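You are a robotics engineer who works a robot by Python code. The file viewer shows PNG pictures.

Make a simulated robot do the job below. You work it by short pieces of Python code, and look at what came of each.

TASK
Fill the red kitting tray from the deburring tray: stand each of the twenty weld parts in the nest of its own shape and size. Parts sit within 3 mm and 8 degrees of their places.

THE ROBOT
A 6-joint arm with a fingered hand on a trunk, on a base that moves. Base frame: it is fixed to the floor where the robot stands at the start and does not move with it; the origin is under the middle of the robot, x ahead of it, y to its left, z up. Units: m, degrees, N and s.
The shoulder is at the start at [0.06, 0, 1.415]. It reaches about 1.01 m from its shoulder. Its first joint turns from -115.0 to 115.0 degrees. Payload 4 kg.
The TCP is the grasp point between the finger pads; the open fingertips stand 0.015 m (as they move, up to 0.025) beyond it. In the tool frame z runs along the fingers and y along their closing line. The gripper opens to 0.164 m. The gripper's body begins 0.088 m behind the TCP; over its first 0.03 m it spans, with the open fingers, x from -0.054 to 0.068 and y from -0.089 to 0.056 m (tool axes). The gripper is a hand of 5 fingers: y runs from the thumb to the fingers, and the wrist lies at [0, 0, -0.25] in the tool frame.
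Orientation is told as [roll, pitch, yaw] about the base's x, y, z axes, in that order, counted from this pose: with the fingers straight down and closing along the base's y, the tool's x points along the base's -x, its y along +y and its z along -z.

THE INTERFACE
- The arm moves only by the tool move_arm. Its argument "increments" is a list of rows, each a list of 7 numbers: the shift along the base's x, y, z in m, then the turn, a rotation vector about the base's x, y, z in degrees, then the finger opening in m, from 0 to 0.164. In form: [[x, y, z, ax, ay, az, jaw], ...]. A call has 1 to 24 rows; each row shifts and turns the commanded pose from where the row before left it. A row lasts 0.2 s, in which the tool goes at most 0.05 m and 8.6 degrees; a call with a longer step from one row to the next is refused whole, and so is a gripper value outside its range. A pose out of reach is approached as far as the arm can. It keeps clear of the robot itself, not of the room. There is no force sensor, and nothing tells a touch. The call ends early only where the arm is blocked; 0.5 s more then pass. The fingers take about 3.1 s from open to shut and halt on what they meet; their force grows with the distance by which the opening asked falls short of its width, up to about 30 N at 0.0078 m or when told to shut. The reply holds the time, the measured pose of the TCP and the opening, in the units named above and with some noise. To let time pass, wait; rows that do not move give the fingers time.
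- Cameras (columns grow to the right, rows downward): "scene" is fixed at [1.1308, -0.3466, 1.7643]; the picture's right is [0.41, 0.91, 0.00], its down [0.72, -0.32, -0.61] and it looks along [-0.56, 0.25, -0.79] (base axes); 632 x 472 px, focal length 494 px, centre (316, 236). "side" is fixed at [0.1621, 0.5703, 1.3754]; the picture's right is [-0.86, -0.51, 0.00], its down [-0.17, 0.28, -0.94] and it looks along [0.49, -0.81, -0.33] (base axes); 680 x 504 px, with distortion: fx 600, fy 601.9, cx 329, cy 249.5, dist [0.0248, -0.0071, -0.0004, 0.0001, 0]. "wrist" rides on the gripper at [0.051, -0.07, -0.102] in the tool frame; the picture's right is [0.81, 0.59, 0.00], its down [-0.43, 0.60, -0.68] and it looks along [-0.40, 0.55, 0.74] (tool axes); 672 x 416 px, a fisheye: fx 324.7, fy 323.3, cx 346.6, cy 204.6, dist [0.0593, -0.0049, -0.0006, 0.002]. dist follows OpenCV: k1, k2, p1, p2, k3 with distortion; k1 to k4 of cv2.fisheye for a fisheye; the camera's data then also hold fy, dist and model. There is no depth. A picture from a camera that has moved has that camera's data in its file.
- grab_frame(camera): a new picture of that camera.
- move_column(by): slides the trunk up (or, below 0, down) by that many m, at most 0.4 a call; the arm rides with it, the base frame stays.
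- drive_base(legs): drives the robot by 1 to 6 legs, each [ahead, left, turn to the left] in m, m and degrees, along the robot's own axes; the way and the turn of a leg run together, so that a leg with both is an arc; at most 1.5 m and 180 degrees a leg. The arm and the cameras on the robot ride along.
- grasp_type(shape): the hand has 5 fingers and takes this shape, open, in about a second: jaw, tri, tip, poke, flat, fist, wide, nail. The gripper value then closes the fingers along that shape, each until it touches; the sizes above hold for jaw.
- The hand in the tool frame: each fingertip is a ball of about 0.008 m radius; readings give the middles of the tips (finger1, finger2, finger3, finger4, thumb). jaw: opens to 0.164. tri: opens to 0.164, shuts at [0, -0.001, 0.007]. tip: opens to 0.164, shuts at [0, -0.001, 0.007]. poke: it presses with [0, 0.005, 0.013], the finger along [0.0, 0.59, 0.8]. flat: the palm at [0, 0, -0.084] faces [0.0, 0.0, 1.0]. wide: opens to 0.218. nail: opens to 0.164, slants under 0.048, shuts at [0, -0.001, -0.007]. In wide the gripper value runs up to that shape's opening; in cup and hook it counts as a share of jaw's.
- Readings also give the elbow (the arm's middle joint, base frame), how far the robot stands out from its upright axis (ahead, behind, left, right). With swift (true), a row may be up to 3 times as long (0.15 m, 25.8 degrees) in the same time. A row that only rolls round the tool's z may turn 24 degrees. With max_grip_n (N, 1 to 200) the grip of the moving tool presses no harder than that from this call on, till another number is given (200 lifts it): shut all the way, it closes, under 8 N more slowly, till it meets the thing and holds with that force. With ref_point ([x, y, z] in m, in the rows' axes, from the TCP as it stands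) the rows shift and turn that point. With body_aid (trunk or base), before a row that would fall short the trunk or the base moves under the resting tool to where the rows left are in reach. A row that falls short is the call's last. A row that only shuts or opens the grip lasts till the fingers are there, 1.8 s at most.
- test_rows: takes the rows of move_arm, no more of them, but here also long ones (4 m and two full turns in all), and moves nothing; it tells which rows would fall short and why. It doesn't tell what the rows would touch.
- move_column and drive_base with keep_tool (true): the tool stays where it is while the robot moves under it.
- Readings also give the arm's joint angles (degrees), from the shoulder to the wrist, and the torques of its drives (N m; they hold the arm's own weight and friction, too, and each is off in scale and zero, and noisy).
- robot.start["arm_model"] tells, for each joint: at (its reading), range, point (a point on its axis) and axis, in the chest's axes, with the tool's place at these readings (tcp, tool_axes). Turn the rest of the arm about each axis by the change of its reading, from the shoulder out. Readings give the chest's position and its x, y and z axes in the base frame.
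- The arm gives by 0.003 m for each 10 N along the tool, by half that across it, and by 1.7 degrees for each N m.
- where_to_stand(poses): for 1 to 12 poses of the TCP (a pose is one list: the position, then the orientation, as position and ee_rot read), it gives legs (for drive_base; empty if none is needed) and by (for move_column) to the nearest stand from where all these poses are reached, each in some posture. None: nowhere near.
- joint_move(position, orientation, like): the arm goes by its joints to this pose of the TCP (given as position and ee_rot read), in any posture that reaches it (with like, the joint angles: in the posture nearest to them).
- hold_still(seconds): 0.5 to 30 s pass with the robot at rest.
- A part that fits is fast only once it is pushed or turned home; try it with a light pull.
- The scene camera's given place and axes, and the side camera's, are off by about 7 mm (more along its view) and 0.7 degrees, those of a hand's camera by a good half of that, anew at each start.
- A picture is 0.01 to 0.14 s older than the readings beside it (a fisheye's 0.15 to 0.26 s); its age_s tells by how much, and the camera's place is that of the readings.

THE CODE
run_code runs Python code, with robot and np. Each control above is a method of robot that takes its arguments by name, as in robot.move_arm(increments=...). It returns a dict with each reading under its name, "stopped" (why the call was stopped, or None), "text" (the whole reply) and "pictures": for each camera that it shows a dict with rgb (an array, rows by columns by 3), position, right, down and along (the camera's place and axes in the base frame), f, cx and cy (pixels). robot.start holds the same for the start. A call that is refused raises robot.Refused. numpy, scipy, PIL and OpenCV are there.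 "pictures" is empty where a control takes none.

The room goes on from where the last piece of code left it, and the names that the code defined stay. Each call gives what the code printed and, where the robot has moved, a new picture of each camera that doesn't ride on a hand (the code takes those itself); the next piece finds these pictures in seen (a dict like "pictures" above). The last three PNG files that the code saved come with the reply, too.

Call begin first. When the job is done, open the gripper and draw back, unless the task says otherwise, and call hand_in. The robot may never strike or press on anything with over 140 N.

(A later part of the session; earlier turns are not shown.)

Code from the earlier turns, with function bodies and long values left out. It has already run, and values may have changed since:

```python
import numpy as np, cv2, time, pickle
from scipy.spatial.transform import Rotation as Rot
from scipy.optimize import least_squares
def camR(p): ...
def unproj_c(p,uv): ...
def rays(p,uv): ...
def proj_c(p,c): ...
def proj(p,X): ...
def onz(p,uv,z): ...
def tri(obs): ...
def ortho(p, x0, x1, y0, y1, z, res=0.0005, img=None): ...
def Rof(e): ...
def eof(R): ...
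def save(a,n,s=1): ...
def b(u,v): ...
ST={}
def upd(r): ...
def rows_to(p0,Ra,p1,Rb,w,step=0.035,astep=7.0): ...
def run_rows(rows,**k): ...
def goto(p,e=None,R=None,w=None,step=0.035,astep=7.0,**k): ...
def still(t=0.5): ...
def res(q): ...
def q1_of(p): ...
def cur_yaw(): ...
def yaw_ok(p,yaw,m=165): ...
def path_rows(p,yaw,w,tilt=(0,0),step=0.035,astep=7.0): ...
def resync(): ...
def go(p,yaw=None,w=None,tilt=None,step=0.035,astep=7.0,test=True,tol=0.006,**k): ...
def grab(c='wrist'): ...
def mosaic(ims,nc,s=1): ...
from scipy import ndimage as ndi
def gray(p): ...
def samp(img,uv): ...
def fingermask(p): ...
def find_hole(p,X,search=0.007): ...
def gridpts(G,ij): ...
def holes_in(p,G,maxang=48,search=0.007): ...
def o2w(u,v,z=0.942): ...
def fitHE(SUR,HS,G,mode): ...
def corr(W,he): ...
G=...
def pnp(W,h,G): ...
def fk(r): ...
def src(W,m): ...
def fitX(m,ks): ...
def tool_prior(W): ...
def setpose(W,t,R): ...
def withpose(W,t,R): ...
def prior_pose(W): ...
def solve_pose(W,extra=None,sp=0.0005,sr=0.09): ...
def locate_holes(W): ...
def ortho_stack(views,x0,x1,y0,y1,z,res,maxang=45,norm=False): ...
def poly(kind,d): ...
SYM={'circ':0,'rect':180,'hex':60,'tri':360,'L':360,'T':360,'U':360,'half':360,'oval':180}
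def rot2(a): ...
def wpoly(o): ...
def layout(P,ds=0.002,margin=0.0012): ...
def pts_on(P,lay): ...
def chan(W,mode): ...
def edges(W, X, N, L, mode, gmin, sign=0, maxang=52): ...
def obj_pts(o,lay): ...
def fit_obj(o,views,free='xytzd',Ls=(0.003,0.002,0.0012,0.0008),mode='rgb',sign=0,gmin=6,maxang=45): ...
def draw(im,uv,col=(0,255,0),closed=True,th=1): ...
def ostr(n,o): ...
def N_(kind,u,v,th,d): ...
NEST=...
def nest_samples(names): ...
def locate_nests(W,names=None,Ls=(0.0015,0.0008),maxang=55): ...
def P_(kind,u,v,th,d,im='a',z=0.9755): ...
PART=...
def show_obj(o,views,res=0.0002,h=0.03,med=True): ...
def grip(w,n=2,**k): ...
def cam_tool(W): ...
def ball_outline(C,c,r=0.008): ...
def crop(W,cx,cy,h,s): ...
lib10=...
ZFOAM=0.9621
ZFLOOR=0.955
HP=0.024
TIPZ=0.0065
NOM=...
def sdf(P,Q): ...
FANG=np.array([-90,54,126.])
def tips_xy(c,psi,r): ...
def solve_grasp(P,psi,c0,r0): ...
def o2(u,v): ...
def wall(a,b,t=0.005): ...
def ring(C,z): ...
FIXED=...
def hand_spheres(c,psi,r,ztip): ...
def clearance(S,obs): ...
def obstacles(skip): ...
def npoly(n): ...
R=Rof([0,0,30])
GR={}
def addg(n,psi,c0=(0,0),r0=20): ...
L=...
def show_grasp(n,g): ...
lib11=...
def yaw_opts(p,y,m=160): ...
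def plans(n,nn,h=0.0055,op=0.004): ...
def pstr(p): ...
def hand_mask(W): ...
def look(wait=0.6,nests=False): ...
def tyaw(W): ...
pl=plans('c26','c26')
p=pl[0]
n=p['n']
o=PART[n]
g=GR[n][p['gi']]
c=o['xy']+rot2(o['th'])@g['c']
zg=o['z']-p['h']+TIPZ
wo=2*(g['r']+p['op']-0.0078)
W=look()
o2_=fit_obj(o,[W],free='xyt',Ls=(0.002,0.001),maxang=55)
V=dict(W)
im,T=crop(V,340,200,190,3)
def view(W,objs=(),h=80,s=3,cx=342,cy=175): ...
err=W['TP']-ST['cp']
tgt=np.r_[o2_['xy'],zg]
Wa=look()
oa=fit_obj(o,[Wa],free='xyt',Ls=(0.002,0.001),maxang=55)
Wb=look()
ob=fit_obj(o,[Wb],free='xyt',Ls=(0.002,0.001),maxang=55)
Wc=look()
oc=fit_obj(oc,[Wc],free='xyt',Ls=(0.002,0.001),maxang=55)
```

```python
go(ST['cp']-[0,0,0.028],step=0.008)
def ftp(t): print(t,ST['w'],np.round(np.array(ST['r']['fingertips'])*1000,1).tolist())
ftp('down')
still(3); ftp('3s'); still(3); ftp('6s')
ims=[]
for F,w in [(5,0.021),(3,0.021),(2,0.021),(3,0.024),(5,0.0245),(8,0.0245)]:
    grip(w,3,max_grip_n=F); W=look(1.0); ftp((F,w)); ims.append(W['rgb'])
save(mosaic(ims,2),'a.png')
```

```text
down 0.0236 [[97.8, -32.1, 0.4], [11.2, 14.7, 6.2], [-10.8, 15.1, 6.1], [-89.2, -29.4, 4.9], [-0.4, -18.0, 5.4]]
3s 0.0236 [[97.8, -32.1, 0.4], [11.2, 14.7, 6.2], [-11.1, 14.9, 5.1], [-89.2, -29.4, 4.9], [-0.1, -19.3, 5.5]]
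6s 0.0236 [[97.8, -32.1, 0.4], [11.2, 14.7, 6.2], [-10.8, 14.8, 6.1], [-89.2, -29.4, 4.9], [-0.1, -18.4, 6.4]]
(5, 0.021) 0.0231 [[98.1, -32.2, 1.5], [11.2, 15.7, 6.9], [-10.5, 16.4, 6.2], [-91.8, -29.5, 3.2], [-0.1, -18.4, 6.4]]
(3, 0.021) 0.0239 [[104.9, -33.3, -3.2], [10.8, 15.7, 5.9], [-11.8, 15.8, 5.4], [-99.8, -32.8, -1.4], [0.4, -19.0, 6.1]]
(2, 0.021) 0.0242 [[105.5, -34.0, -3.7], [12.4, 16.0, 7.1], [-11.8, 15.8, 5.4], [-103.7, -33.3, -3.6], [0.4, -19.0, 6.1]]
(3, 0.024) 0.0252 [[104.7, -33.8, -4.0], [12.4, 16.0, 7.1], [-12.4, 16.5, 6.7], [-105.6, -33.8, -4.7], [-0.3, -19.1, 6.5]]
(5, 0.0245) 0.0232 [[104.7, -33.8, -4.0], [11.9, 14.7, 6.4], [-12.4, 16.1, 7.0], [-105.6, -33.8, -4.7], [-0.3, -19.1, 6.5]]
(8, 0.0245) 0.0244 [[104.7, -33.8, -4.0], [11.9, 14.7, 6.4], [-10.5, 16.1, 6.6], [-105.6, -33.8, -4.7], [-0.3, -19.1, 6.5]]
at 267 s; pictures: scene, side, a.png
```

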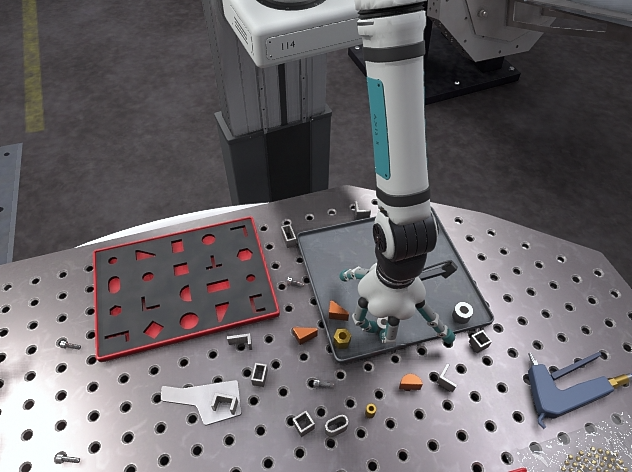

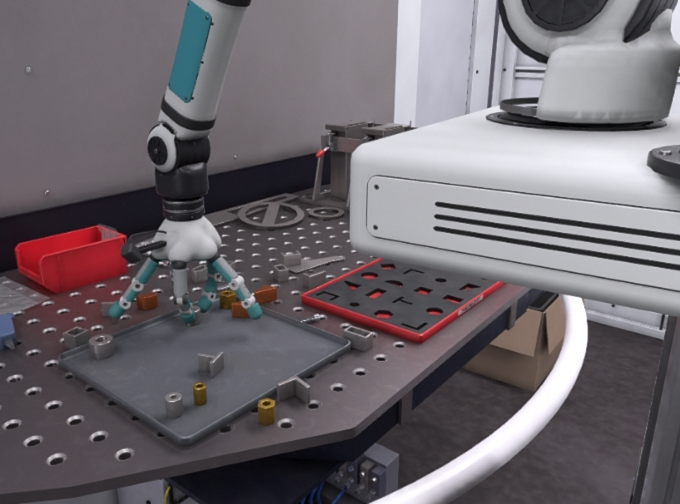

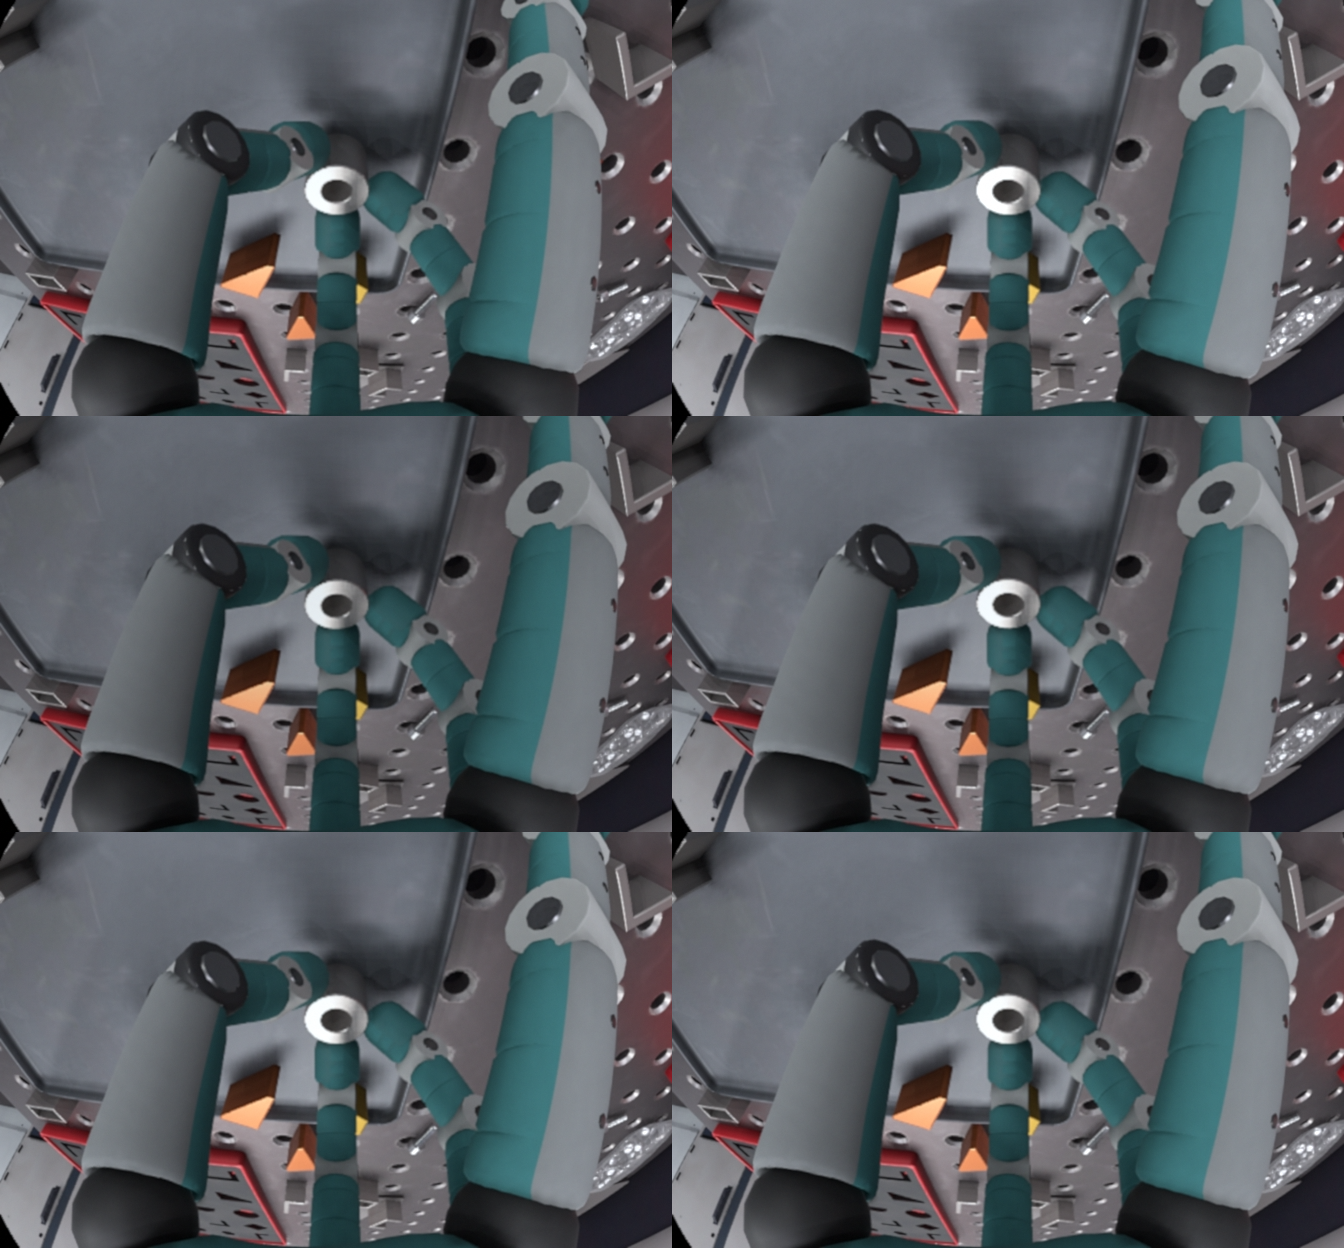

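```python
lib12=r'''
def hand_spheres(c,psi,r,ztip):
    a=np.radians(psi+FANG); D=np.c_[np.cos(a),np.sin(a)]; S=[]
    for d in D:
        for k,(dr,dz) in enumerate([(0,0),(0.008,0.006),(0.017,0.013),(0.03,0.024)]): S.append(np.r_[c+d*(r+dr),ztip+dz,0.008 if k==0 else 0.009,0])
    for sx in (-1,1):
        for rr,dz in [(0.118,0.0145),(0.1135,0.0115),(0.109,0.009),(0.104,0.0065),(0.098,0.02),(0.088,0.04)]:
            v=np.array([sx*0.951,-0.309])*rr; S.append(np.r_[c+rot2(psi)@v,ztip+dz,0.008 if dz<0.02 else 0.009,1])
    return np.array(S)
def edges3(W,X,T,N,L,gmin,mode='rgb'):
    uv=proj(W,X); un=(proj(W,X+N*1e-4)-uv)/1e-4; ut=(proj(W,X+T*1e-4)-uv)/1e-4; ut/=np.linalg.norm(ut,axis=1)[:,None]
    n=np.c_[ut[:,1],-ut[:,0]]; n*=np.where(np.sum(n*un,1)<0,-1,1)[:,None]
    H,Wd=W['rgb'].shape[:2]; ok=(uv[:,0]>4)&(uv[:,0]<Wd-5)&(uv[:,1]>4)&(uv[:,1]<H-5)
    ii=np.where(ok)[0]; ii=ii[W['mask'][uv[ii,1].round().astype(int),uv[ii,0].round().astype(int)]==0]
    if len(ii)==0: return ii,np.zeros((0,2)),np.zeros((0,2)),np.zeros(0)
    m=int(np.ceil((L+2)/0.25)); ss=np.arange(-m,m+1)*0.25; img=chan(W,mode); v=0
    for o in (-1.2,-0.4,0.4,1.2):
        Q=(uv[ii,None]+n[ii,None]*ss[None,:,None]+ut[ii,None]*o).astype(np.float32)
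        v=v+cv2.remap(img,Q[...,0],Q[...,1],cv2.INTER_CUBIC,borderMode=cv2.BORDER_REPLICATE).reshape(len(ii),len(ss),-1)/4
    g=ndi.gaussian_filter1d(v,2.0,axis=1,order=1)*4; g=np.sqrt((g**2).mean(2))
    pk=(g[:,1:-1]>=g[:,:-2])&(g[:,1:-1]>g[:,2:])&(abs(ss[None,1:-1])<=L)
    scr=np.where(pk,g[:,1:-1]*np.exp(-0.5*(ss[None,1:-1]/L)**2),-1); k=scr.argmax(1)+1; j=np.arange(len(ii))
    good=(scr.max(1)>0)&(g[j,k]>gmin)
    den=g[j,k-1]-2*g[j,k]+g[j,k+1]; off=ss[k]+0.25*0.5*(g[j,k-1]-g[j,k+1])/np.minimum(den,-1e-9)
    return ii[good],(uv[ii]+n[ii]*off[:,None])[good],n[ii][good],g[j,k][good]
def vis_d(n):
    k=PART[n]['kind']; d=np.array(NOM[n],float)
    if k in('L','T','U'): return d-[0.25,0.25,0.12]
    if k=='tri': return d-[0.45,0.1,0.2,0.2]
    return d-0.35
def part_samples(n,cam,sides=True):
    # part frame: origin in the middle of the top face, z up; cam = camera place in that frame
    P=poly(PART[n]['kind'],vis_d(n)); p,nr=pts_on(P,layout(P,0.0015,0.001)); z0=np.zeros(len(p))
    X=[np.c_[p,z0]]; N=[np.c_[nr,z0]]; T=[np.c_[-nr[:,1],nr[:,0],z0]]; C=[z0]
    Pn=poly(PART[n]['kind'],vis_d(n))
    def visible(Q):
        d=cam-Q; s=np.linspace(0.04,1,16); t=(-Q[:,2]/d[:,2])[:,None]*s[None]
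        return (sdf(Pn,(Q[:,None,:2]+d[:,None,:2]*t[...,None]).reshape(-1,2)).reshape(len(Q),-1)>-1e-5).all(1)
    if sides:
        Q=np.c_[p,z0-HP+0.0002]; d=cam[:2]-p; ok=(np.sum(d*nr,1)/np.linalg.norm(d,axis=1)>0.25)&visible(Q)
        X.append(Q[ok]); N.append(N[0][ok]); T.append(T[0][ok]); C.append(z0[ok]+1)
        E=np.roll(P,-1,0)-P; En=np.c_[E[:,1],-E[:,0]]/np.linalg.norm(E,axis=1)[:,None]; d=cam[:2]-P; d/=np.linalg.norm(d,axis=1)[:,None]
        f1=np.sum(En*d,1); f0=np.sum(np.roll(En,1,0)*d,1); cr=np.roll(En,1,0)[:,0]*En[:,1]-np.roll(En,1,0)[:,1]*En[:,0]
        for i in range(len(P)):
            if cr[i]>0 and (f0[i]*f1[i]<0 or (cr[i]>0.5 and min(f0[i],f1[i])>0.25)):
                Q=np.array([[*P[i],-z] for z in np.arange(0.003,HP-0.001,0.002)]); Q=Q[visible(Q)]
                if len(Q): X.append(Q); T.append(np.tile([0,0,1.],(len(Q),1))); N.append(np.tile([-d[i,1],d[i,0],0],(len(Q),1))); C.append(np.full(len(Q),2))
    return np.vstack(X),np.vstack(T),np.vstack(N),np.concatenate(C)
def fit6(n,W,t0,Rp,sz=0.15,st=0.7,Ls=(3,2,1.5),sides=True,sxy=2.0):
    q=np.zeros(6); Rc=camR(W); circ=PART[n]['kind']=='circ'
    pose=lambda q:(t0+q[:3]*1e-3,Rot.from_rotvec(np.radians(q[3:])).as_matrix()@Rp)
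    pri=np.array([sxy,sxy,sz,st,st,0.01 if circ else 5.])
    for it,L in enumerate(Ls):
        t,R=pose(q); X,T,N,C=part_samples(n,R.T@(W['position']-t),sides and it>0)
        e=edges3(W,X@R.T+t,T@R.T,N@R.T,L,3.0); Xe=X[e[0]]; sg=np.array([0.55,0.8,0.9])[C[e[0]].astype(int)]*np.sqrt(1+(6/e[3])**2)
        def f(q):
            t,R=pose(q); r=np.sum((proj_c(W,(Xe@R.T+t-W['position'])@Rc)-e[1])*e[2],1); c=max(0.5,L*0.35)
            return np.r_[np.sign(r)*c*np.sqrt(np.log1p((r/c)**2))/sg,q/pri]
        s=least_squares(f,q); q=s.x
    t,R=pose(q); r=np.sum((proj_c(W,(Xe@R.T+t-W['position'])@Rc)-e[1])*e[2],1); Ce=C[e[0]]
    sd=np.sqrt(np.diag(np.linalg.inv(s.jac.T@s.jac)))
    return dict(n=n,t=t,R=R,q=q,sd=sd,cnt=[int((Ce==k).sum()) for k in range(3)],rms=1.48*np.median(abs(r)) if len(r) else 9,uv=e[1],C=Ce,ti=W['TR'].T@(t-W['TP']),Ri=W['TR'].T@R)
def Rz(a): return Rot.from_euler('z',a,degrees=True).as_matrix()
def fyaw(F): return np.degrees(np.arctan2(F['R'][1,0],F['R'][0,0]))
def ftilt(F): return np.degrees([-F['R'][1,2],F['R'][0,2]])
def fstr(F): return 'q %s sd %s tilt %s n %s rms %.2f hand %s'%(np.round(F['q'],2),np.round(F['sd'][[0,1,3,4,5]],2),np.round(ftilt(F),1),F['cnt'],F['rms'],np.round(F['ti']*1e3,2))
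def held(F,W): return W['TP']+W['TR']@F['ti'],W['TR']@F['Ri']
def view6(W,F=None,nest=None,h=70,s=4,cx=342,cy=168,pts=True):
    im,T=crop(W,cx,cy,h,s)
    if nest is not None:
        P=wpoly(nest); draw(im,T(proj(W,np.c_[P,np.full(len(P),ZFOAM)])),(255,255,0))
    if F is not None:
        P=poly(PART[F['n']]['kind'],vis_d(F['n']))
        for z,col in ((0,(0,255,0)),(-HP,(0,200,255))): draw(im,T(proj(W,np.c_[P,np.full(len(P),z)]@F['R'].T+F['t'])),col)
        if pts:
            for u in T(F['uv']): cv2.circle(im,(int(round(u[0])),int(round(u[1]))),1,(255,0,255),-1)
    return im
def hand_mask(W):
    a=cv2.GaussianBlur(W['rgb'],(0,0),1.0).astype(np.float32); R_,G_,B_=a[...,0],a[...,1],a[...,2]
    m=((G_-R_)>0.22*G_+2)&((B_-R_)>0.2*B_)&(B_<1.22*G_+3)
    m=cv2.morphologyEx(m.astype(np.uint8),cv2.MORPH_OPEN,np.ones((3,3),np.uint8))
    C=cam_tool(W); ft=np.array(W['r']['fingertips']); t=proj(C,ft[4])[0]
    cv2.fillConvexPoly(m,np.round([t+(2,-24),t+(13,-3),t+(4,17),t+(-40,40),t+(-90,58),(200,416),(50,416),(60,200),t+(-150,-20),t+(-100,-45)]).astype(np.int32),1)
    for i,dv,wd,s0 in ((2,(0,1),21,50),(1,(0.70,0.72),22,45)):
        t=proj(C,ft[i])[0]; cv2.line(m,tuple(np.round(t+np.array(dv)*s0).astype(int).tolist()),tuple(np.round(t+np.array(dv)*250).astype(int).tolist()),1,2*wd)
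    dx=int(np.clip((0.1125-ft[0][0])*2600,0,45))
    cv2.fillPoly(m,[np.array([(672,0),(535-dx,0),(525-dx,60),(525-dx,120),(485-dx//2,230),(455,330),(440,380),(440,416),(672,416)])],1); m[398:]=1
    m=cv2.dilate(m,cv2.getStructuringElement(cv2.MORPH_ELLIPSE,(5,5))); W['mask']=m; return m
'''
open('lib12.py','w').write(lib12); exec(lib12)
hand_mask(Wb); F0=fit6('c26',Wb,np.r_[ob['xy'],ob['z']],np.eye(3),sz=0.02,st=0.1,sides=False); print(fstr(F0))
hand_mask(Wc); F1=fit6('c26',Wc,*held(F0,Wc)); print(fstr(F1))
grip(0.021,3,max_grip_n=3)
go(ST['cp']+[0,0,0.05],step=0.012); W2=look(); F2=fit6('c26',W2,*held(F0,W2)); print(fstr(F2))
N=NEST['c26']; pl=plans('c26','c26'); [print(pstr(p)) for p in pl[:3]]
go([*N['xy'],1.035],-150,step=0.025); go([*N['xy'],ZFOAM+0.004+HP-p['h']+TIPZ],step=0.012)
W3=look(); print(locate_nests(W3),W3['dq'],len(W3['holes']));  F3=fit6('c26',W3,*held(F0,W3)); print(fstr(F3)); 
b=F3['t']+F3['R']@[0,0,-HP]; print('bottom-nest',(b-np.r_[N['xy'],ZFOAM])*1e3)
save(mosaic([view6(Wc,F1),view6(W2,F2),view6(W3,F3,N),view6(W3)],2),'a.png'); save(W3['rgb'],'b.png',1.5)
```

```text
q [-0.   -0.04 -0.   -0.01 -0.    0.  ] sd [0.06 0.06 0.1  0.1  0.01] tilt [-0. -0.] n [40, 0, 0] rms 0.17 hand [0.26 0.89 0.85]
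q [-0.21 -0.2   0.01  0.55 -0.16 -0.  ] sd [0.06 0.11 0.32 0.33 0.01] tilt [ 0.6 -0.1] n [41, 16, 11] rms 0.23 hand [-0.02  0.96  0.84]
q [-0.69  1.27 -0.14 -0.19 -0.34  0.  ] sd [0.07 0.12 0.35 0.37 0.01] tilt [-0.1 -0.2] n [36, 16, 10] rms 0.44 hand [ 0.31 -0.55  1.  ]
c26   ->c26    g20 yaw -160.0 -> -160.0 pick: 6.8(grey) 15.3(LA) place: 10.2(red) 14.0(red)
c26   ->c26    g21 yaw -150.0 -> -170.0 pick: 5.7(grey) 9.9(grey) place: 13.8(red) 24.4(red)
c26   ->c26    g20 yaw -160.0 -> -180.0 pick: 6.8(grey) 15.3(LA) place: 9.9(red) 38.9(red)
(82, np.float64(0.383158413997782)) [ 1.5061  1.8484  0.7971 -0.6542 -0.0001  0.2597] 0
q [-0.69  1.56 -0.17  0.18 -0.65 -0.  ] sd [0.07 0.12 0.39 0.47 0.01] tilt [ 0.5 -0.5] n [39, 16, 9] rms 0.56 hand [ 0.46 -0.8   1.03]
bottom-nest [-0.4429  0.1616  5.4369]
at 276 s; pictures: scene, side, a.png, b.png
```

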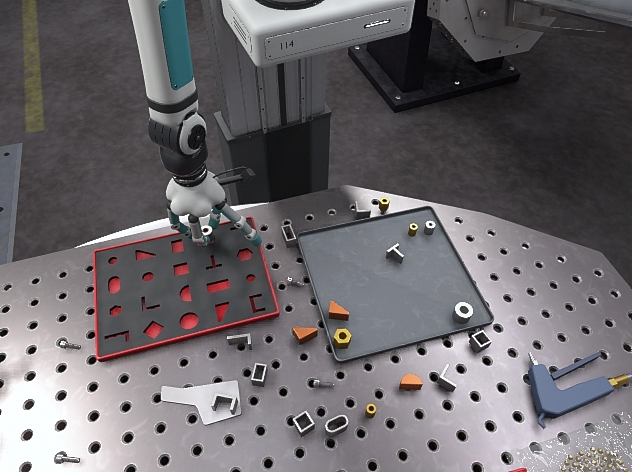

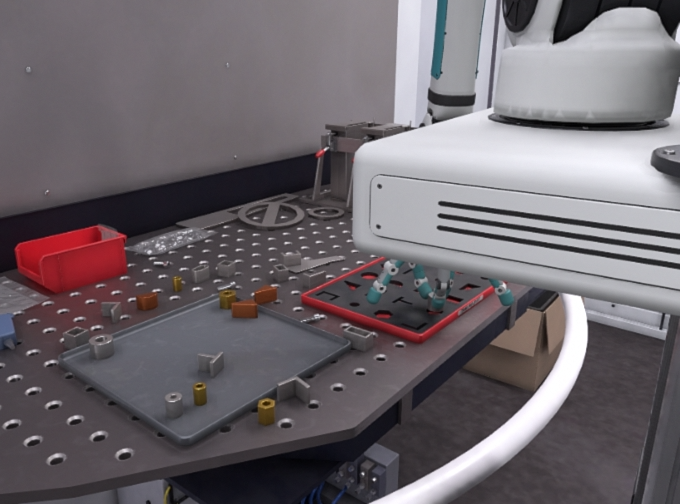

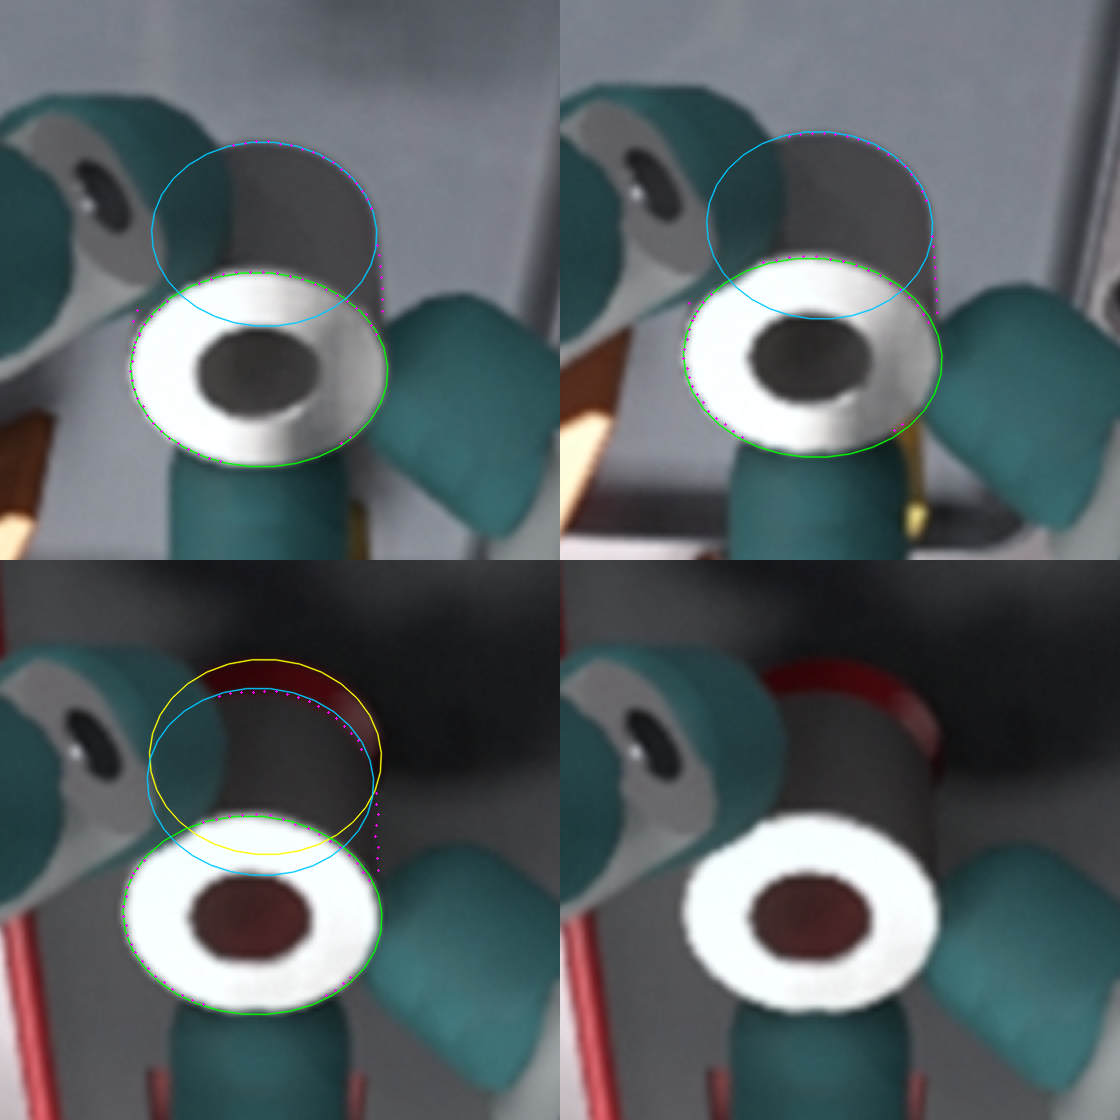

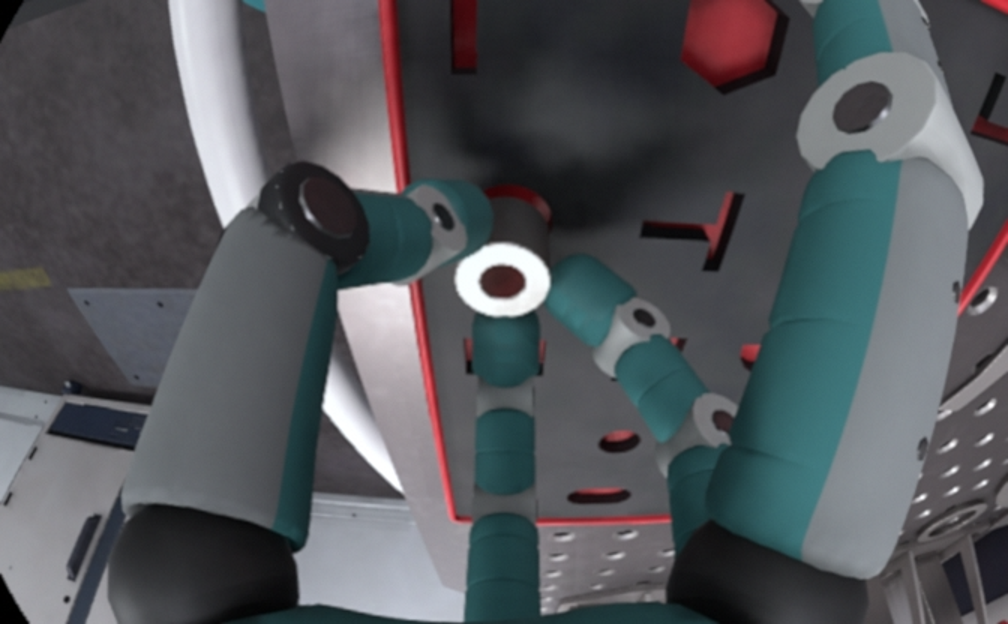

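```python
for Wx in (Wb,Wc,W2,W3):
    F=fit6('c26',Wx,*held(F0,Wx),sz=2.0,Ls=(3,2,1.5,1.5)); print(fstr(F),F['sd'][2])
b=F['t']+F['R']@[0,0,-HP]; print('bottom-nest',(b-np.r_[N['xy'],ZFOAM])*1e3)
save(mosaic([view6(W3,F,N),view6(W3)],2),'a.png')
```

```text
q [-0.03 -0.19 -0.23 -0.31 -0.07  0.  ] sd [0.1  0.37 0.49 0.46 0.01] tilt [-0.3 -0.1] n [40, 7, 8] rms 0.19 hand [0.14 1.04 1.08] 0.49336764196950406
q [-0.2  -0.14  0.09  0.56 -0.14 -0.  ] sd [0.08 0.24 0.32 0.34 0.01] tilt [ 0.6 -0.1] n [41, 16, 11] rms 0.20 hand [0.02 0.92 0.76] 0.32294984712233465
q [-1.03  0.1  -1.99  0.02 -0.84 -0.  ] sd [0.07 0.23 0.31 0.34 0.01] tilt [ 0.1 -0.7] n [41, 17, 10] rms 0.26 hand [-0.58  0.29  2.85] 0.31340485746600355
q [-0.97  0.58 -1.56  0.05 -0.65 -0.  ] sd [0.07 0.23 0.33 0.39 0.01] tilt [ 0.3 -0.5] n [43, 16, 9] rms 0.17 hand [-0.28 -0.1   2.42] 0.30451851297836585
bottom-nest [-0.7268 -0.8671  4.0398]
at 276 s; pictures: a.png
```

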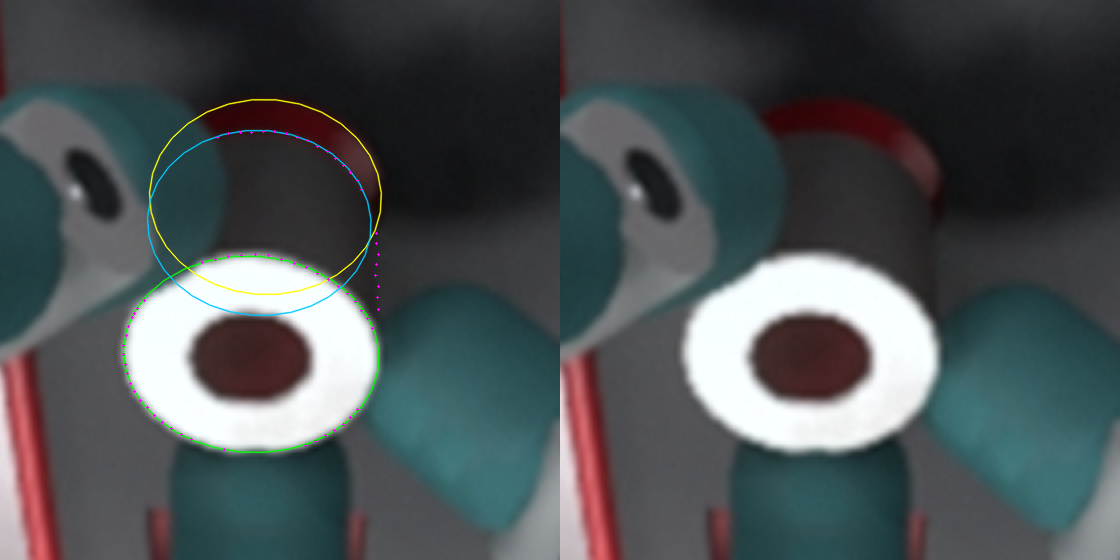

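```python
lib13=r'''
def nest_target(n,nn,th2):
    N=NEST[nn]; k=PART[n]['kind']
    if k in('tri','half'):
        P=npoly(n); p,_=pts_on(P,layout(P,0.001)); NP=poly(k,N['d'])
        s=least_squares(lambda q:sdf(NP,p+q[:2]*1e-3)*1e3+q[2],[0,0,0.6]); return N['xy']+rot2(th2)@s.x[:2]*1e-3
    return N['xy']
def wrap(a,s=360): return (a+s/2)%s-s/2
def rel(F,tg,th2):
    b=F['t']+F['R']@[0,0,-HP]; e=b-np.r_[tg,ZFOAM]
    return e,(0. if PART[F['n']]['kind']=='circ' else wrap(fyaw(F)-th2))
def nudge(F,W,e,dy,dz=0,**k):
    # shift the part's foot by -e[:2], dz and turn it by -dy about the foot
    b=(F['t']+F['R']@[0,0,-HP]-W['TP'])[:2]; d=-e[:2]-(rot2(-dy)@b-b)
    return go(ST['cp']+np.r_[d,dz],ST['ce'][2]-dy,test=False,**k)
FREE=set(NEST)
'''
open('lib13.py','w').write(lib13); exec(lib13)
Fh=F; W=W3; tg=nest_target('c26','c26',0); e,dy=rel(F,tg,0)
for it in range(4):
    nudge(F,W,e,dy,0.0015-e[2])
    W=look(); q=locate_nests(W); F=fit6('c26',W,*held(Fh,W),sz=0.3); e,dy=rel(F,tg,0)
    print(it,q,'TP-cp',(W['TP']-ST['cp'])*1e3,'e',e*1e3,fstr(F))
    if np.linalg.norm(e[:2])<0.00015: break
save(mosaic([view6(W,F,N),view6(W)],2),'a.png')
```

```text
0 (76, np.float64(0.3623118300067705)) TP-cp [-1.0294 -0.5029  1.4655] e [-0.2633  0.434   1.4732] q [-0.03 -0.02 -0.04 -0.03 -0.27 -0.  ] sd [0.06 0.17 0.33 0.4  0.01] tilt [ 0.3 -0.9] n [45, 16, 6] rms 0.19 hand [-0.32 -0.09  2.45]
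1 (80, np.float64(0.4041641724020743)) TP-cp [-0.4989 -0.6581  1.4281] e [ 0.5547 -0.1479  1.4998] q [-0.02  0.01  0.    0.01 -0.34 -0.  ] sd [0.06 0.17 0.32 0.4  0.01] tilt [ 0.3 -0.9] n [45, 15, 6] rms 0.18 hand [-0.3  -0.11  2.42]
2 (75, np.float64(0.38176842398832905)) TP-cp [-1.026  -0.6312  1.4605] e [-0.5314  0.0457  1.53  ] q [-0.01 -0.01 -0.    0.03 -0.24 -0.  ] sd [0.06 0.17 0.33 0.38 0.01] tilt [ 0.4 -0.9] n [43, 17, 6] rms 0.17 hand [-0.3  -0.09  2.42]
3 (76, np.float64(0.3863826764082844)) TP-cp [-1.53   -0.5534  1.5922] e [-0.4982  0.096   1.6231] q [-0.01 -0.01 -0.01 -0.02 -0.28 -0.  ] sd [0.06 0.17 0.33 0.38 0.01] tilt [ 0.4 -0.9] n [44, 17, 8] rms 0.18 hand [-0.3  -0.1   2.43]
at 280 s; pictures: scene, side, a.png
```

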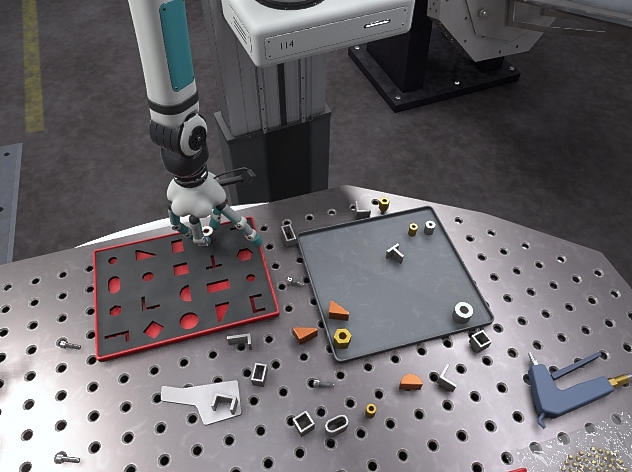

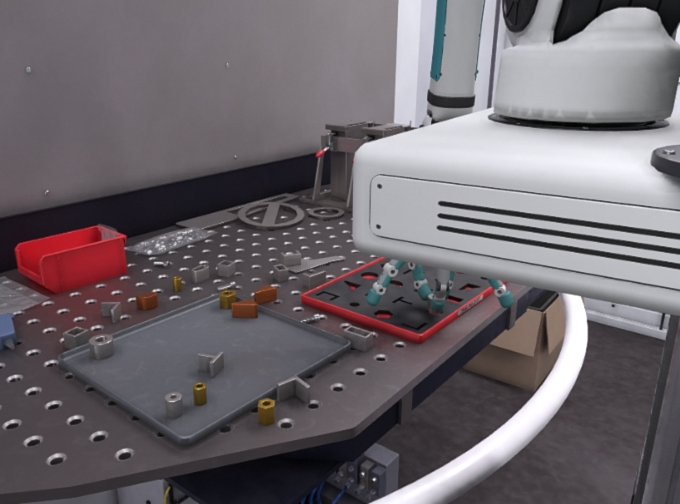

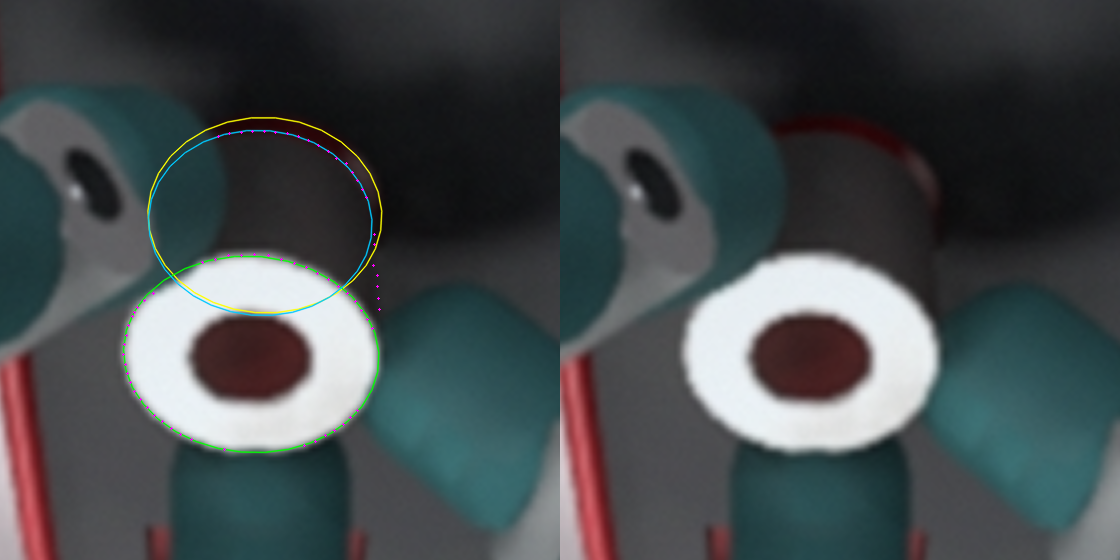

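```python
def meas():
    W=look(); locate_nests(W); return W
go(ST['cp']+[0,0,0.004],test=False); c0=ST['cp'].copy(); Wm=meas(); t0=Wm['TP'].copy()
seq=[(0.3,0,0)]*4+[(-0.3,0,0)]*5+[(0,0.3,0)]*3+[(0,-0.3,0)]*4+[(0,0,-1)]*3+[(0,0,0)]*2
for d in seq:
    go(ST['cp']+np.array(d)*1e-3,test=False); Wm=meas()
    print(d,'cmd',np.round((ST['cp']-c0)*1e3,2),'true',np.round((Wm['TP']-t0)*1e3,2),'read',np.round((ST['p']-t0)*1e3,1),np.round(eof(Wm['TR']),2),ST['r']['joint angles'])
```

```text
(0.3, 0, 0) cmd [0.3 0.  0. ] true [0.05 0.01 0.1 ] read [-0.8 -0.1  0.1] [  -0.11    0.17 -149.69] [51.9, 44.0, 0.0, 129.2, 1.6, 6.7, 6.2]
(0.3, 0, 0) cmd [0.6 0.  0. ] true [0.4  0.74 0.2 ] read [-0.7  0.1  0.4] [  -0.11    0.16 -149.67] [51.8, 44.0, 0.0, 129.3, 1.6, 6.7, 6.3]
(0.3, 0, 0) cmd [0.9 0.  0. ] true [0.36 0.72 0.07] read [-0.7  0.1  0.4] [  -0.06    0.18 -149.67] [51.8, 44.0, 0.0, 129.3, 1.6, 6.7, 6.3]
(0.3, 0, 0) cmd [1.2 0.  0. ] true [ 0.79  0.07 -0.4 ] read [ 0.6 -0.4 -0.3] [  -0.2     0.17 -149.62] [51.8, 44.1, 0.0, 129.1, 1.6, 6.7, 6.3]
(-0.3, 0, 0) cmd [0.9 0.  0. ] true [ 0.75  0.06 -0.48] read [ 0.6 -0.4 -0.3] [  -0.1     0.16 -149.6 ] [51.8, 44.1, 0.0, 129.1, 1.6, 6.7, 6.3]
(-0.3, 0, 0) cmd [0.6 0.  0. ] true [ 0.75  0.19 -0.33] read [ 0.6 -0.4 -0.3] [  -0.16    0.12 -149.69] [51.8, 44.1, 0.0, 129.1, 1.6, 6.7, 6.3]
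(-0.3, 0, 0) cmd [0.3 0.  0. ] true [-0.31  0.42 -0.29] read [ 0.6  0.2 -1.2] [  -0.16    0.2  -149.71] [51.9, 44.0, 0.0, 129.3, 1.6, 6.6, 6.2]
(-0.3, 0, 0) cmd [0. 0. 0.] true [-0.36  0.44 -0.39] read [ 0.6  0.3 -1.2] [  -0.05    0.19 -149.68] [51.9, 44.0, 0.0, 129.2, 1.6, 6.6, 6.2]
(-0.3, 0, 0) cmd [-0.3  0.   0. ] true [-0.33  0.46 -0.37] read [ 0.6  0.3 -1.2] [  -0.05    0.15 -149.7 ] [51.9, 44.0, 0.0, 129.2, 1.6, 6.6, 6.2]
(0, 0.3, 0) cmd [-0.3  0.3  0. ] true [-0.36  0.42 -0.46] read [ 0.6  0.3 -1.2] [  -0.02    0.2  -149.65] [51.9, 44.0, 0.0, 129.2, 1.6, 6.6, 6.2]
(0, 0.3, 0) cmd [-0.3  0.6  0. ] true [ 0.02  1.1  -0.3 ] read [-1.   1.7 -0.1] [  -0.05    0.11 -149.64] [51.8, 44.0, 0.0, 129.3, 1.6, 6.6, 6.2]
(0, 0.3, 0) cmd [-0.3  0.9  0. ] true [ 0.01  1.09 -0.31] read [-1.   1.7 -0.1] [  -0.07    0.11 -149.63] [51.8, 44.0, 0.0, 129.3, 1.6, 6.6, 6.2]
(0, -0.3, 0) cmd [-0.3  0.6  0. ] true [-0.09  0.86 -1.19] read [-1.1  1.  -1. ] [  -0.21    0.19 -149.67] [51.8, 44.2, 0.0, 129.2, 1.7, 6.5, 6.2]
(0, -0.3, 0) cmd [-0.3  0.3  0. ] true [-0.31  0.69 -1.26] read [-1.2  0.8 -0.9] [  -0.06    0.19 -149.64] [51.9, 44.2, 0.0, 129.2, 1.7, 6.5, 6.2]
(0, -0.3, 0) cmd [-0.3  0.   0. ] true [-0.41  0.64 -0.16] read [-0.6  1.4 -0.4] [  -0.07    0.19 -149.7 ] [51.9, 44.0, 0.0, 129.3, 1.6, 6.6, 6.2]
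(0, -0.3, 0) cmd [-0.3 -0.3  0. ] true [-0.89 -0.47  0.05] read [-2.  -0.9  0.9] [  -0.16    0.1  -149.69] [52.1, 44.0, 0.0, 129.2, 1.6, 6.7, 6.0]
(0, 0, -1) cmd [-0.3 -0.3 -1. ] true [-1.05 -0.66 -0.98] read [-1.1 -1.2 -0.5] [  -0.07    0.16 -149.67] [52.1, 44.2, 0.0, 129.1, 1.6, 6.6, 6.0]
(0, 0, -1) cmd [-0.3 -0.3 -2. ] true [-0.73  0.05 -1.92] read [-1.   0.2 -1.8] [  -0.13    0.21 -149.66] [52.0, 44.3, 0.0, 129.1, 1.7, 6.5, 6.0]
(0, 0, -1) cmd [-0.3 -0.3 -3. ] true [-1.2  -0.39 -3.56] read [-1.6 -0.4 -4. ] [  -0.12    0.15 -149.63] [52.1, 44.6, 0.0, 129.0, 1.7, 6.3, 5.9]
(0, 0, 0) cmd [-0.3 -0.3 -3. ] true [-1.18 -0.33 -3.54] read [-1.6 -0.4 -4. ] [  -0.18    0.26 -149.65] [52.1, 44.6, 0.0, 129.0, 1.7, 6.3, 5.9]
(0, 0, 0) cmd [-0.3 -0.3 -3. ] true [-1.15 -0.3  -3.5 ] read [-1.6 -0.4 -4. ] [  -0.16    0.21 -149.65] [52.1, 44.6, 0.0, 129.0, 1.7, 6.3, 5.9]
at 303 s; pictures: scene, side
```

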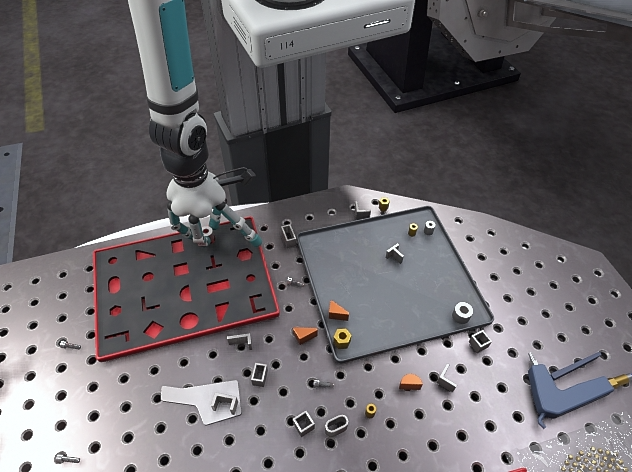

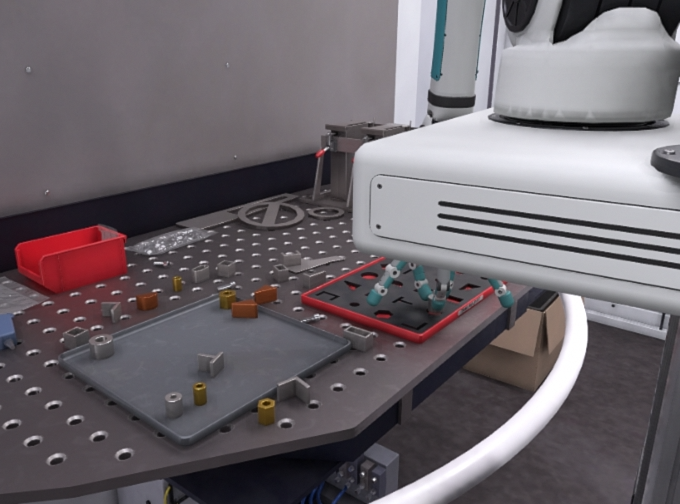

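```python
t0=Wm['TP'].copy(); tot=0
for d in (0.003,0.003,-0.002,-0.002,-0.001,-0.001):
    r=upd(robot.move_column(by=d)); tot+=d; ST['cp']=ST['cp']+[0,0,d]; Wm=meas()
    print(d,round(tot,4),'true',np.round((Wm['TP']-t0)*1e3,2),'read',np.round((ST['p']-t0)*1e3,1),np.round(eof(Wm['TR']),2),ST['r']['joint angles'],r['trunk travel left (down, up)'],r['time_s'])
```

```text
0.003 0.003 true [-0.05 -0.29  2.73] read [0.1 0.4 2.5] [  -0.1     0.15 -149.72] [52.1, 44.1, 0.0, 129.2, 1.6, 6.6, 5.9] [-0.946, 0.044] 303.5
0.003 0.006 true [-0.32 -0.27  5.79] read [-0.2  0.3  4.7] [  -0.13    0.13 -149.68] [52.1, 44.6, 0.0, 129.0, 1.5, 6.3, 6.0] [-0.949, 0.041] 304.8
-0.002 0.004 true [-0.03  0.5   3.82] read [-0.8 -0.3  4.1] [  -0.04    0.19 -149.69] [52.0, 44.9, 0.0, 128.9, 1.8, 6.1, 5.9] [-0.947, 0.043] 305.9
-0.002 0.002 true [-0.14  0.31  2.1 ] read [-1.5 -0.3  3. ] [  -0.11    0.15 -149.67] [52.1, 44.9, 0.0, 128.9, 1.8, 6.1, 5.8] [-0.945, 0.045] 307.0
-0.001 0.001 true [-0.38  0.14  0.89] read [-0.4  0.1  1.3] [  -0.05    0.28 -149.66] [52.1, 45.1, 0.0, 128.8, 1.8, 6.0, 5.8] [-0.944, 0.046] 308.2
-0.001 0.0 true [-0.45 -0.07 -0.06] read [-0.2  0.5  0.2] [  -0.06    0.23 -149.66] [52.1, 44.7, 0.0, 129.0, 1.7, 6.2, 5.8] [-0.943, 0.047] 309.3
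at 310 s; pictures: scene, side
```

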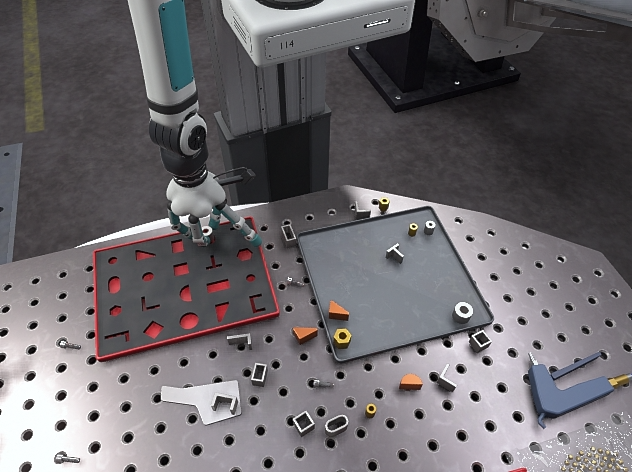

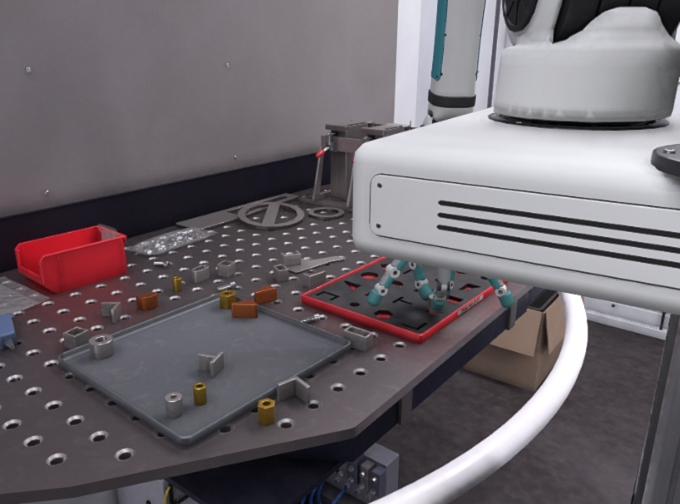

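```python
lib14=r'''
J={}
def sense(sz=0.25,st=0.7,Ls=(3,2,1.5),upd_=False,wait=0.6):
    W=look(wait); q=locate_nests(W,[k for k in FREE]); F=fit6(J['n'],W,*held(J['F'],W),sz=sz,st=st,Ls=Ls); e,dy=rel(F,J['tg'],J['th2'])
    J.update(W=W,Fl=F,e=e,dy=dy,q=q)
    if upd_: J['F']=F
    return W,F,e,dy
def worst(F,e,dy):
    P=npoly(J['n']); p,nr=pts_on(P,layout(P,0.002,0.0001)); R=rot2(J['th2'])
    d=e[:2]+(p@R.T)@(rot2(dy)-np.eye(2)).T
    return np.max(np.sum(d*(nr@R.T),1))
def align(hov=0.0012,tol=0.00028,tries=12,bias=(0,0),verbose=True):
    offs=[]
    for it in range(tries):
        W,F,e,dy=sense(); e=e-np.r_[bias,0]; wr=worst(F,e,dy); offs.append(W['TP']-ST['cp'])
        if verbose: print(' al',it,'nests %d %.2f holes %d'%(*J['q'],len(W['holes'])),'e',np.round(e*1e3,2),'dy %.2f worst %.2f'%(dy,wr*1e3),'tilt',np.round(ftilt(F),1),F['cnt'],'%.2f'%F['rms'],np.round(F['ti']*1e3,2))
        if wr<tol+0.00001*max(0,it-4) and 0.0002<e[2]<hov+0.0009: return True
        m=np.mean(offs[-5:],0); b=(F['t']+F['R']@[0,0,-HP]-W['TP'])[:2]
        d=np.r_[-e[:2]-(rot2(-dy)@b-b),hov-e[2]]; tgt=W['TP']+d-m
        assert np.linalg.norm(d[:2])<0.008 and abs(dy)<15,'large correction'
        y=ST['ce'][2]-dy
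        if np.linalg.norm(tgt-ST['cp'])<0.0008 or e[2]<0.0004: go(ST['cp']+[0,0,0.0015],test=False)
        if tgt[2]<ST['cp'][2]-0.002: go([tgt[0],tgt[1],ST['cp'][2]],y,test=False)
        go(tgt,y,test=False)
    return False
def insert(depth=0.003):
    F0=J['Fl']; J['F']=F0; e0=J['e']
    go(ST['cp']-[0,0,e0[2]+depth],test=False)
    W,F,e,dy=sense(sz=1.5,st=2,Ls=(5,3,2,1.5))
    sh=(F['ti']-F0['ti'])*1e3; 
    print(' ins e',np.round(e*1e3,2),'dy %.2f'%dy,'tilt',np.round(ftilt(F),1),'shift in hand',np.round(sh,2),F['cnt'],'%.2f'%F['rms'])
    return e[2]<-0.0015 and np.linalg.norm(ftilt(F))<5
'''
open('lib14.py','w').write(lib14); exec(lib14)
J.update(n='c26',nn='c26',F=Fh,tg=tg,th2=0)
ok=align(); im1=view6(J['W'],J['Fl'],N)
if ok:
    print(insert()); 
save(mosaic([im1,view6(J['W'],J['Fl'],N),view6(J['W'])],3),'a.png')
```

```text
al 0 nests 75 0.40 holes 0 e [-1.5  -0.59  1.34] dy 0.00 worst 1.61 tilt [ 0.8 -0.7] [40, 17, 9] 0.28 [-0.41  0.25  2.61]
 al 1 nests 74 0.36 holes 0 e [0.45 0.11 1.64] dy 0.00 worst 0.47 tilt [ 0.8 -0.6] [39, 16, 5] 0.25 [-0.33  0.18  2.6 ]
 al 2 nests 75 0.38 holes 0 e [ 0.27 -0.37  1.52] dy 0.00 worst 0.45 tilt [ 0.9 -0.6] [38, 16, 6] 0.24 [-0.3   0.18  2.59]
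 al 3 nests 75 0.40 holes 0 e [ 0.34 -0.12  1.18] dy 0.00 worst 0.36 tilt [ 0.7 -0.7] [38, 15, 6] 0.21 [-0.3   0.2   2.59]
 al 4 nests 75 0.37 holes 0 e [-0.48  0.81  1.31] dy 0.00 worst 0.95 tilt [ 0.7 -0.7] [38, 17, 8] 0.26 [-0.32  0.22  2.63]
 al 5 nests 74 0.37 holes 0 e [ 0.02 -0.08  0.98] dy 0.00 worst 0.08 tilt [ 0.8 -0.7] [38, 14, 7] 0.25 [-0.3   0.2   2.61]
 ins e [-0.1  -0.83 -3.69] dy 0.00 tilt [ 0.5 -0.8] shift in hand [-0.35  0.37  0.65] [39, 16, 8] 0.20
True
at 320 s; pictures: scene, side, a.png
```

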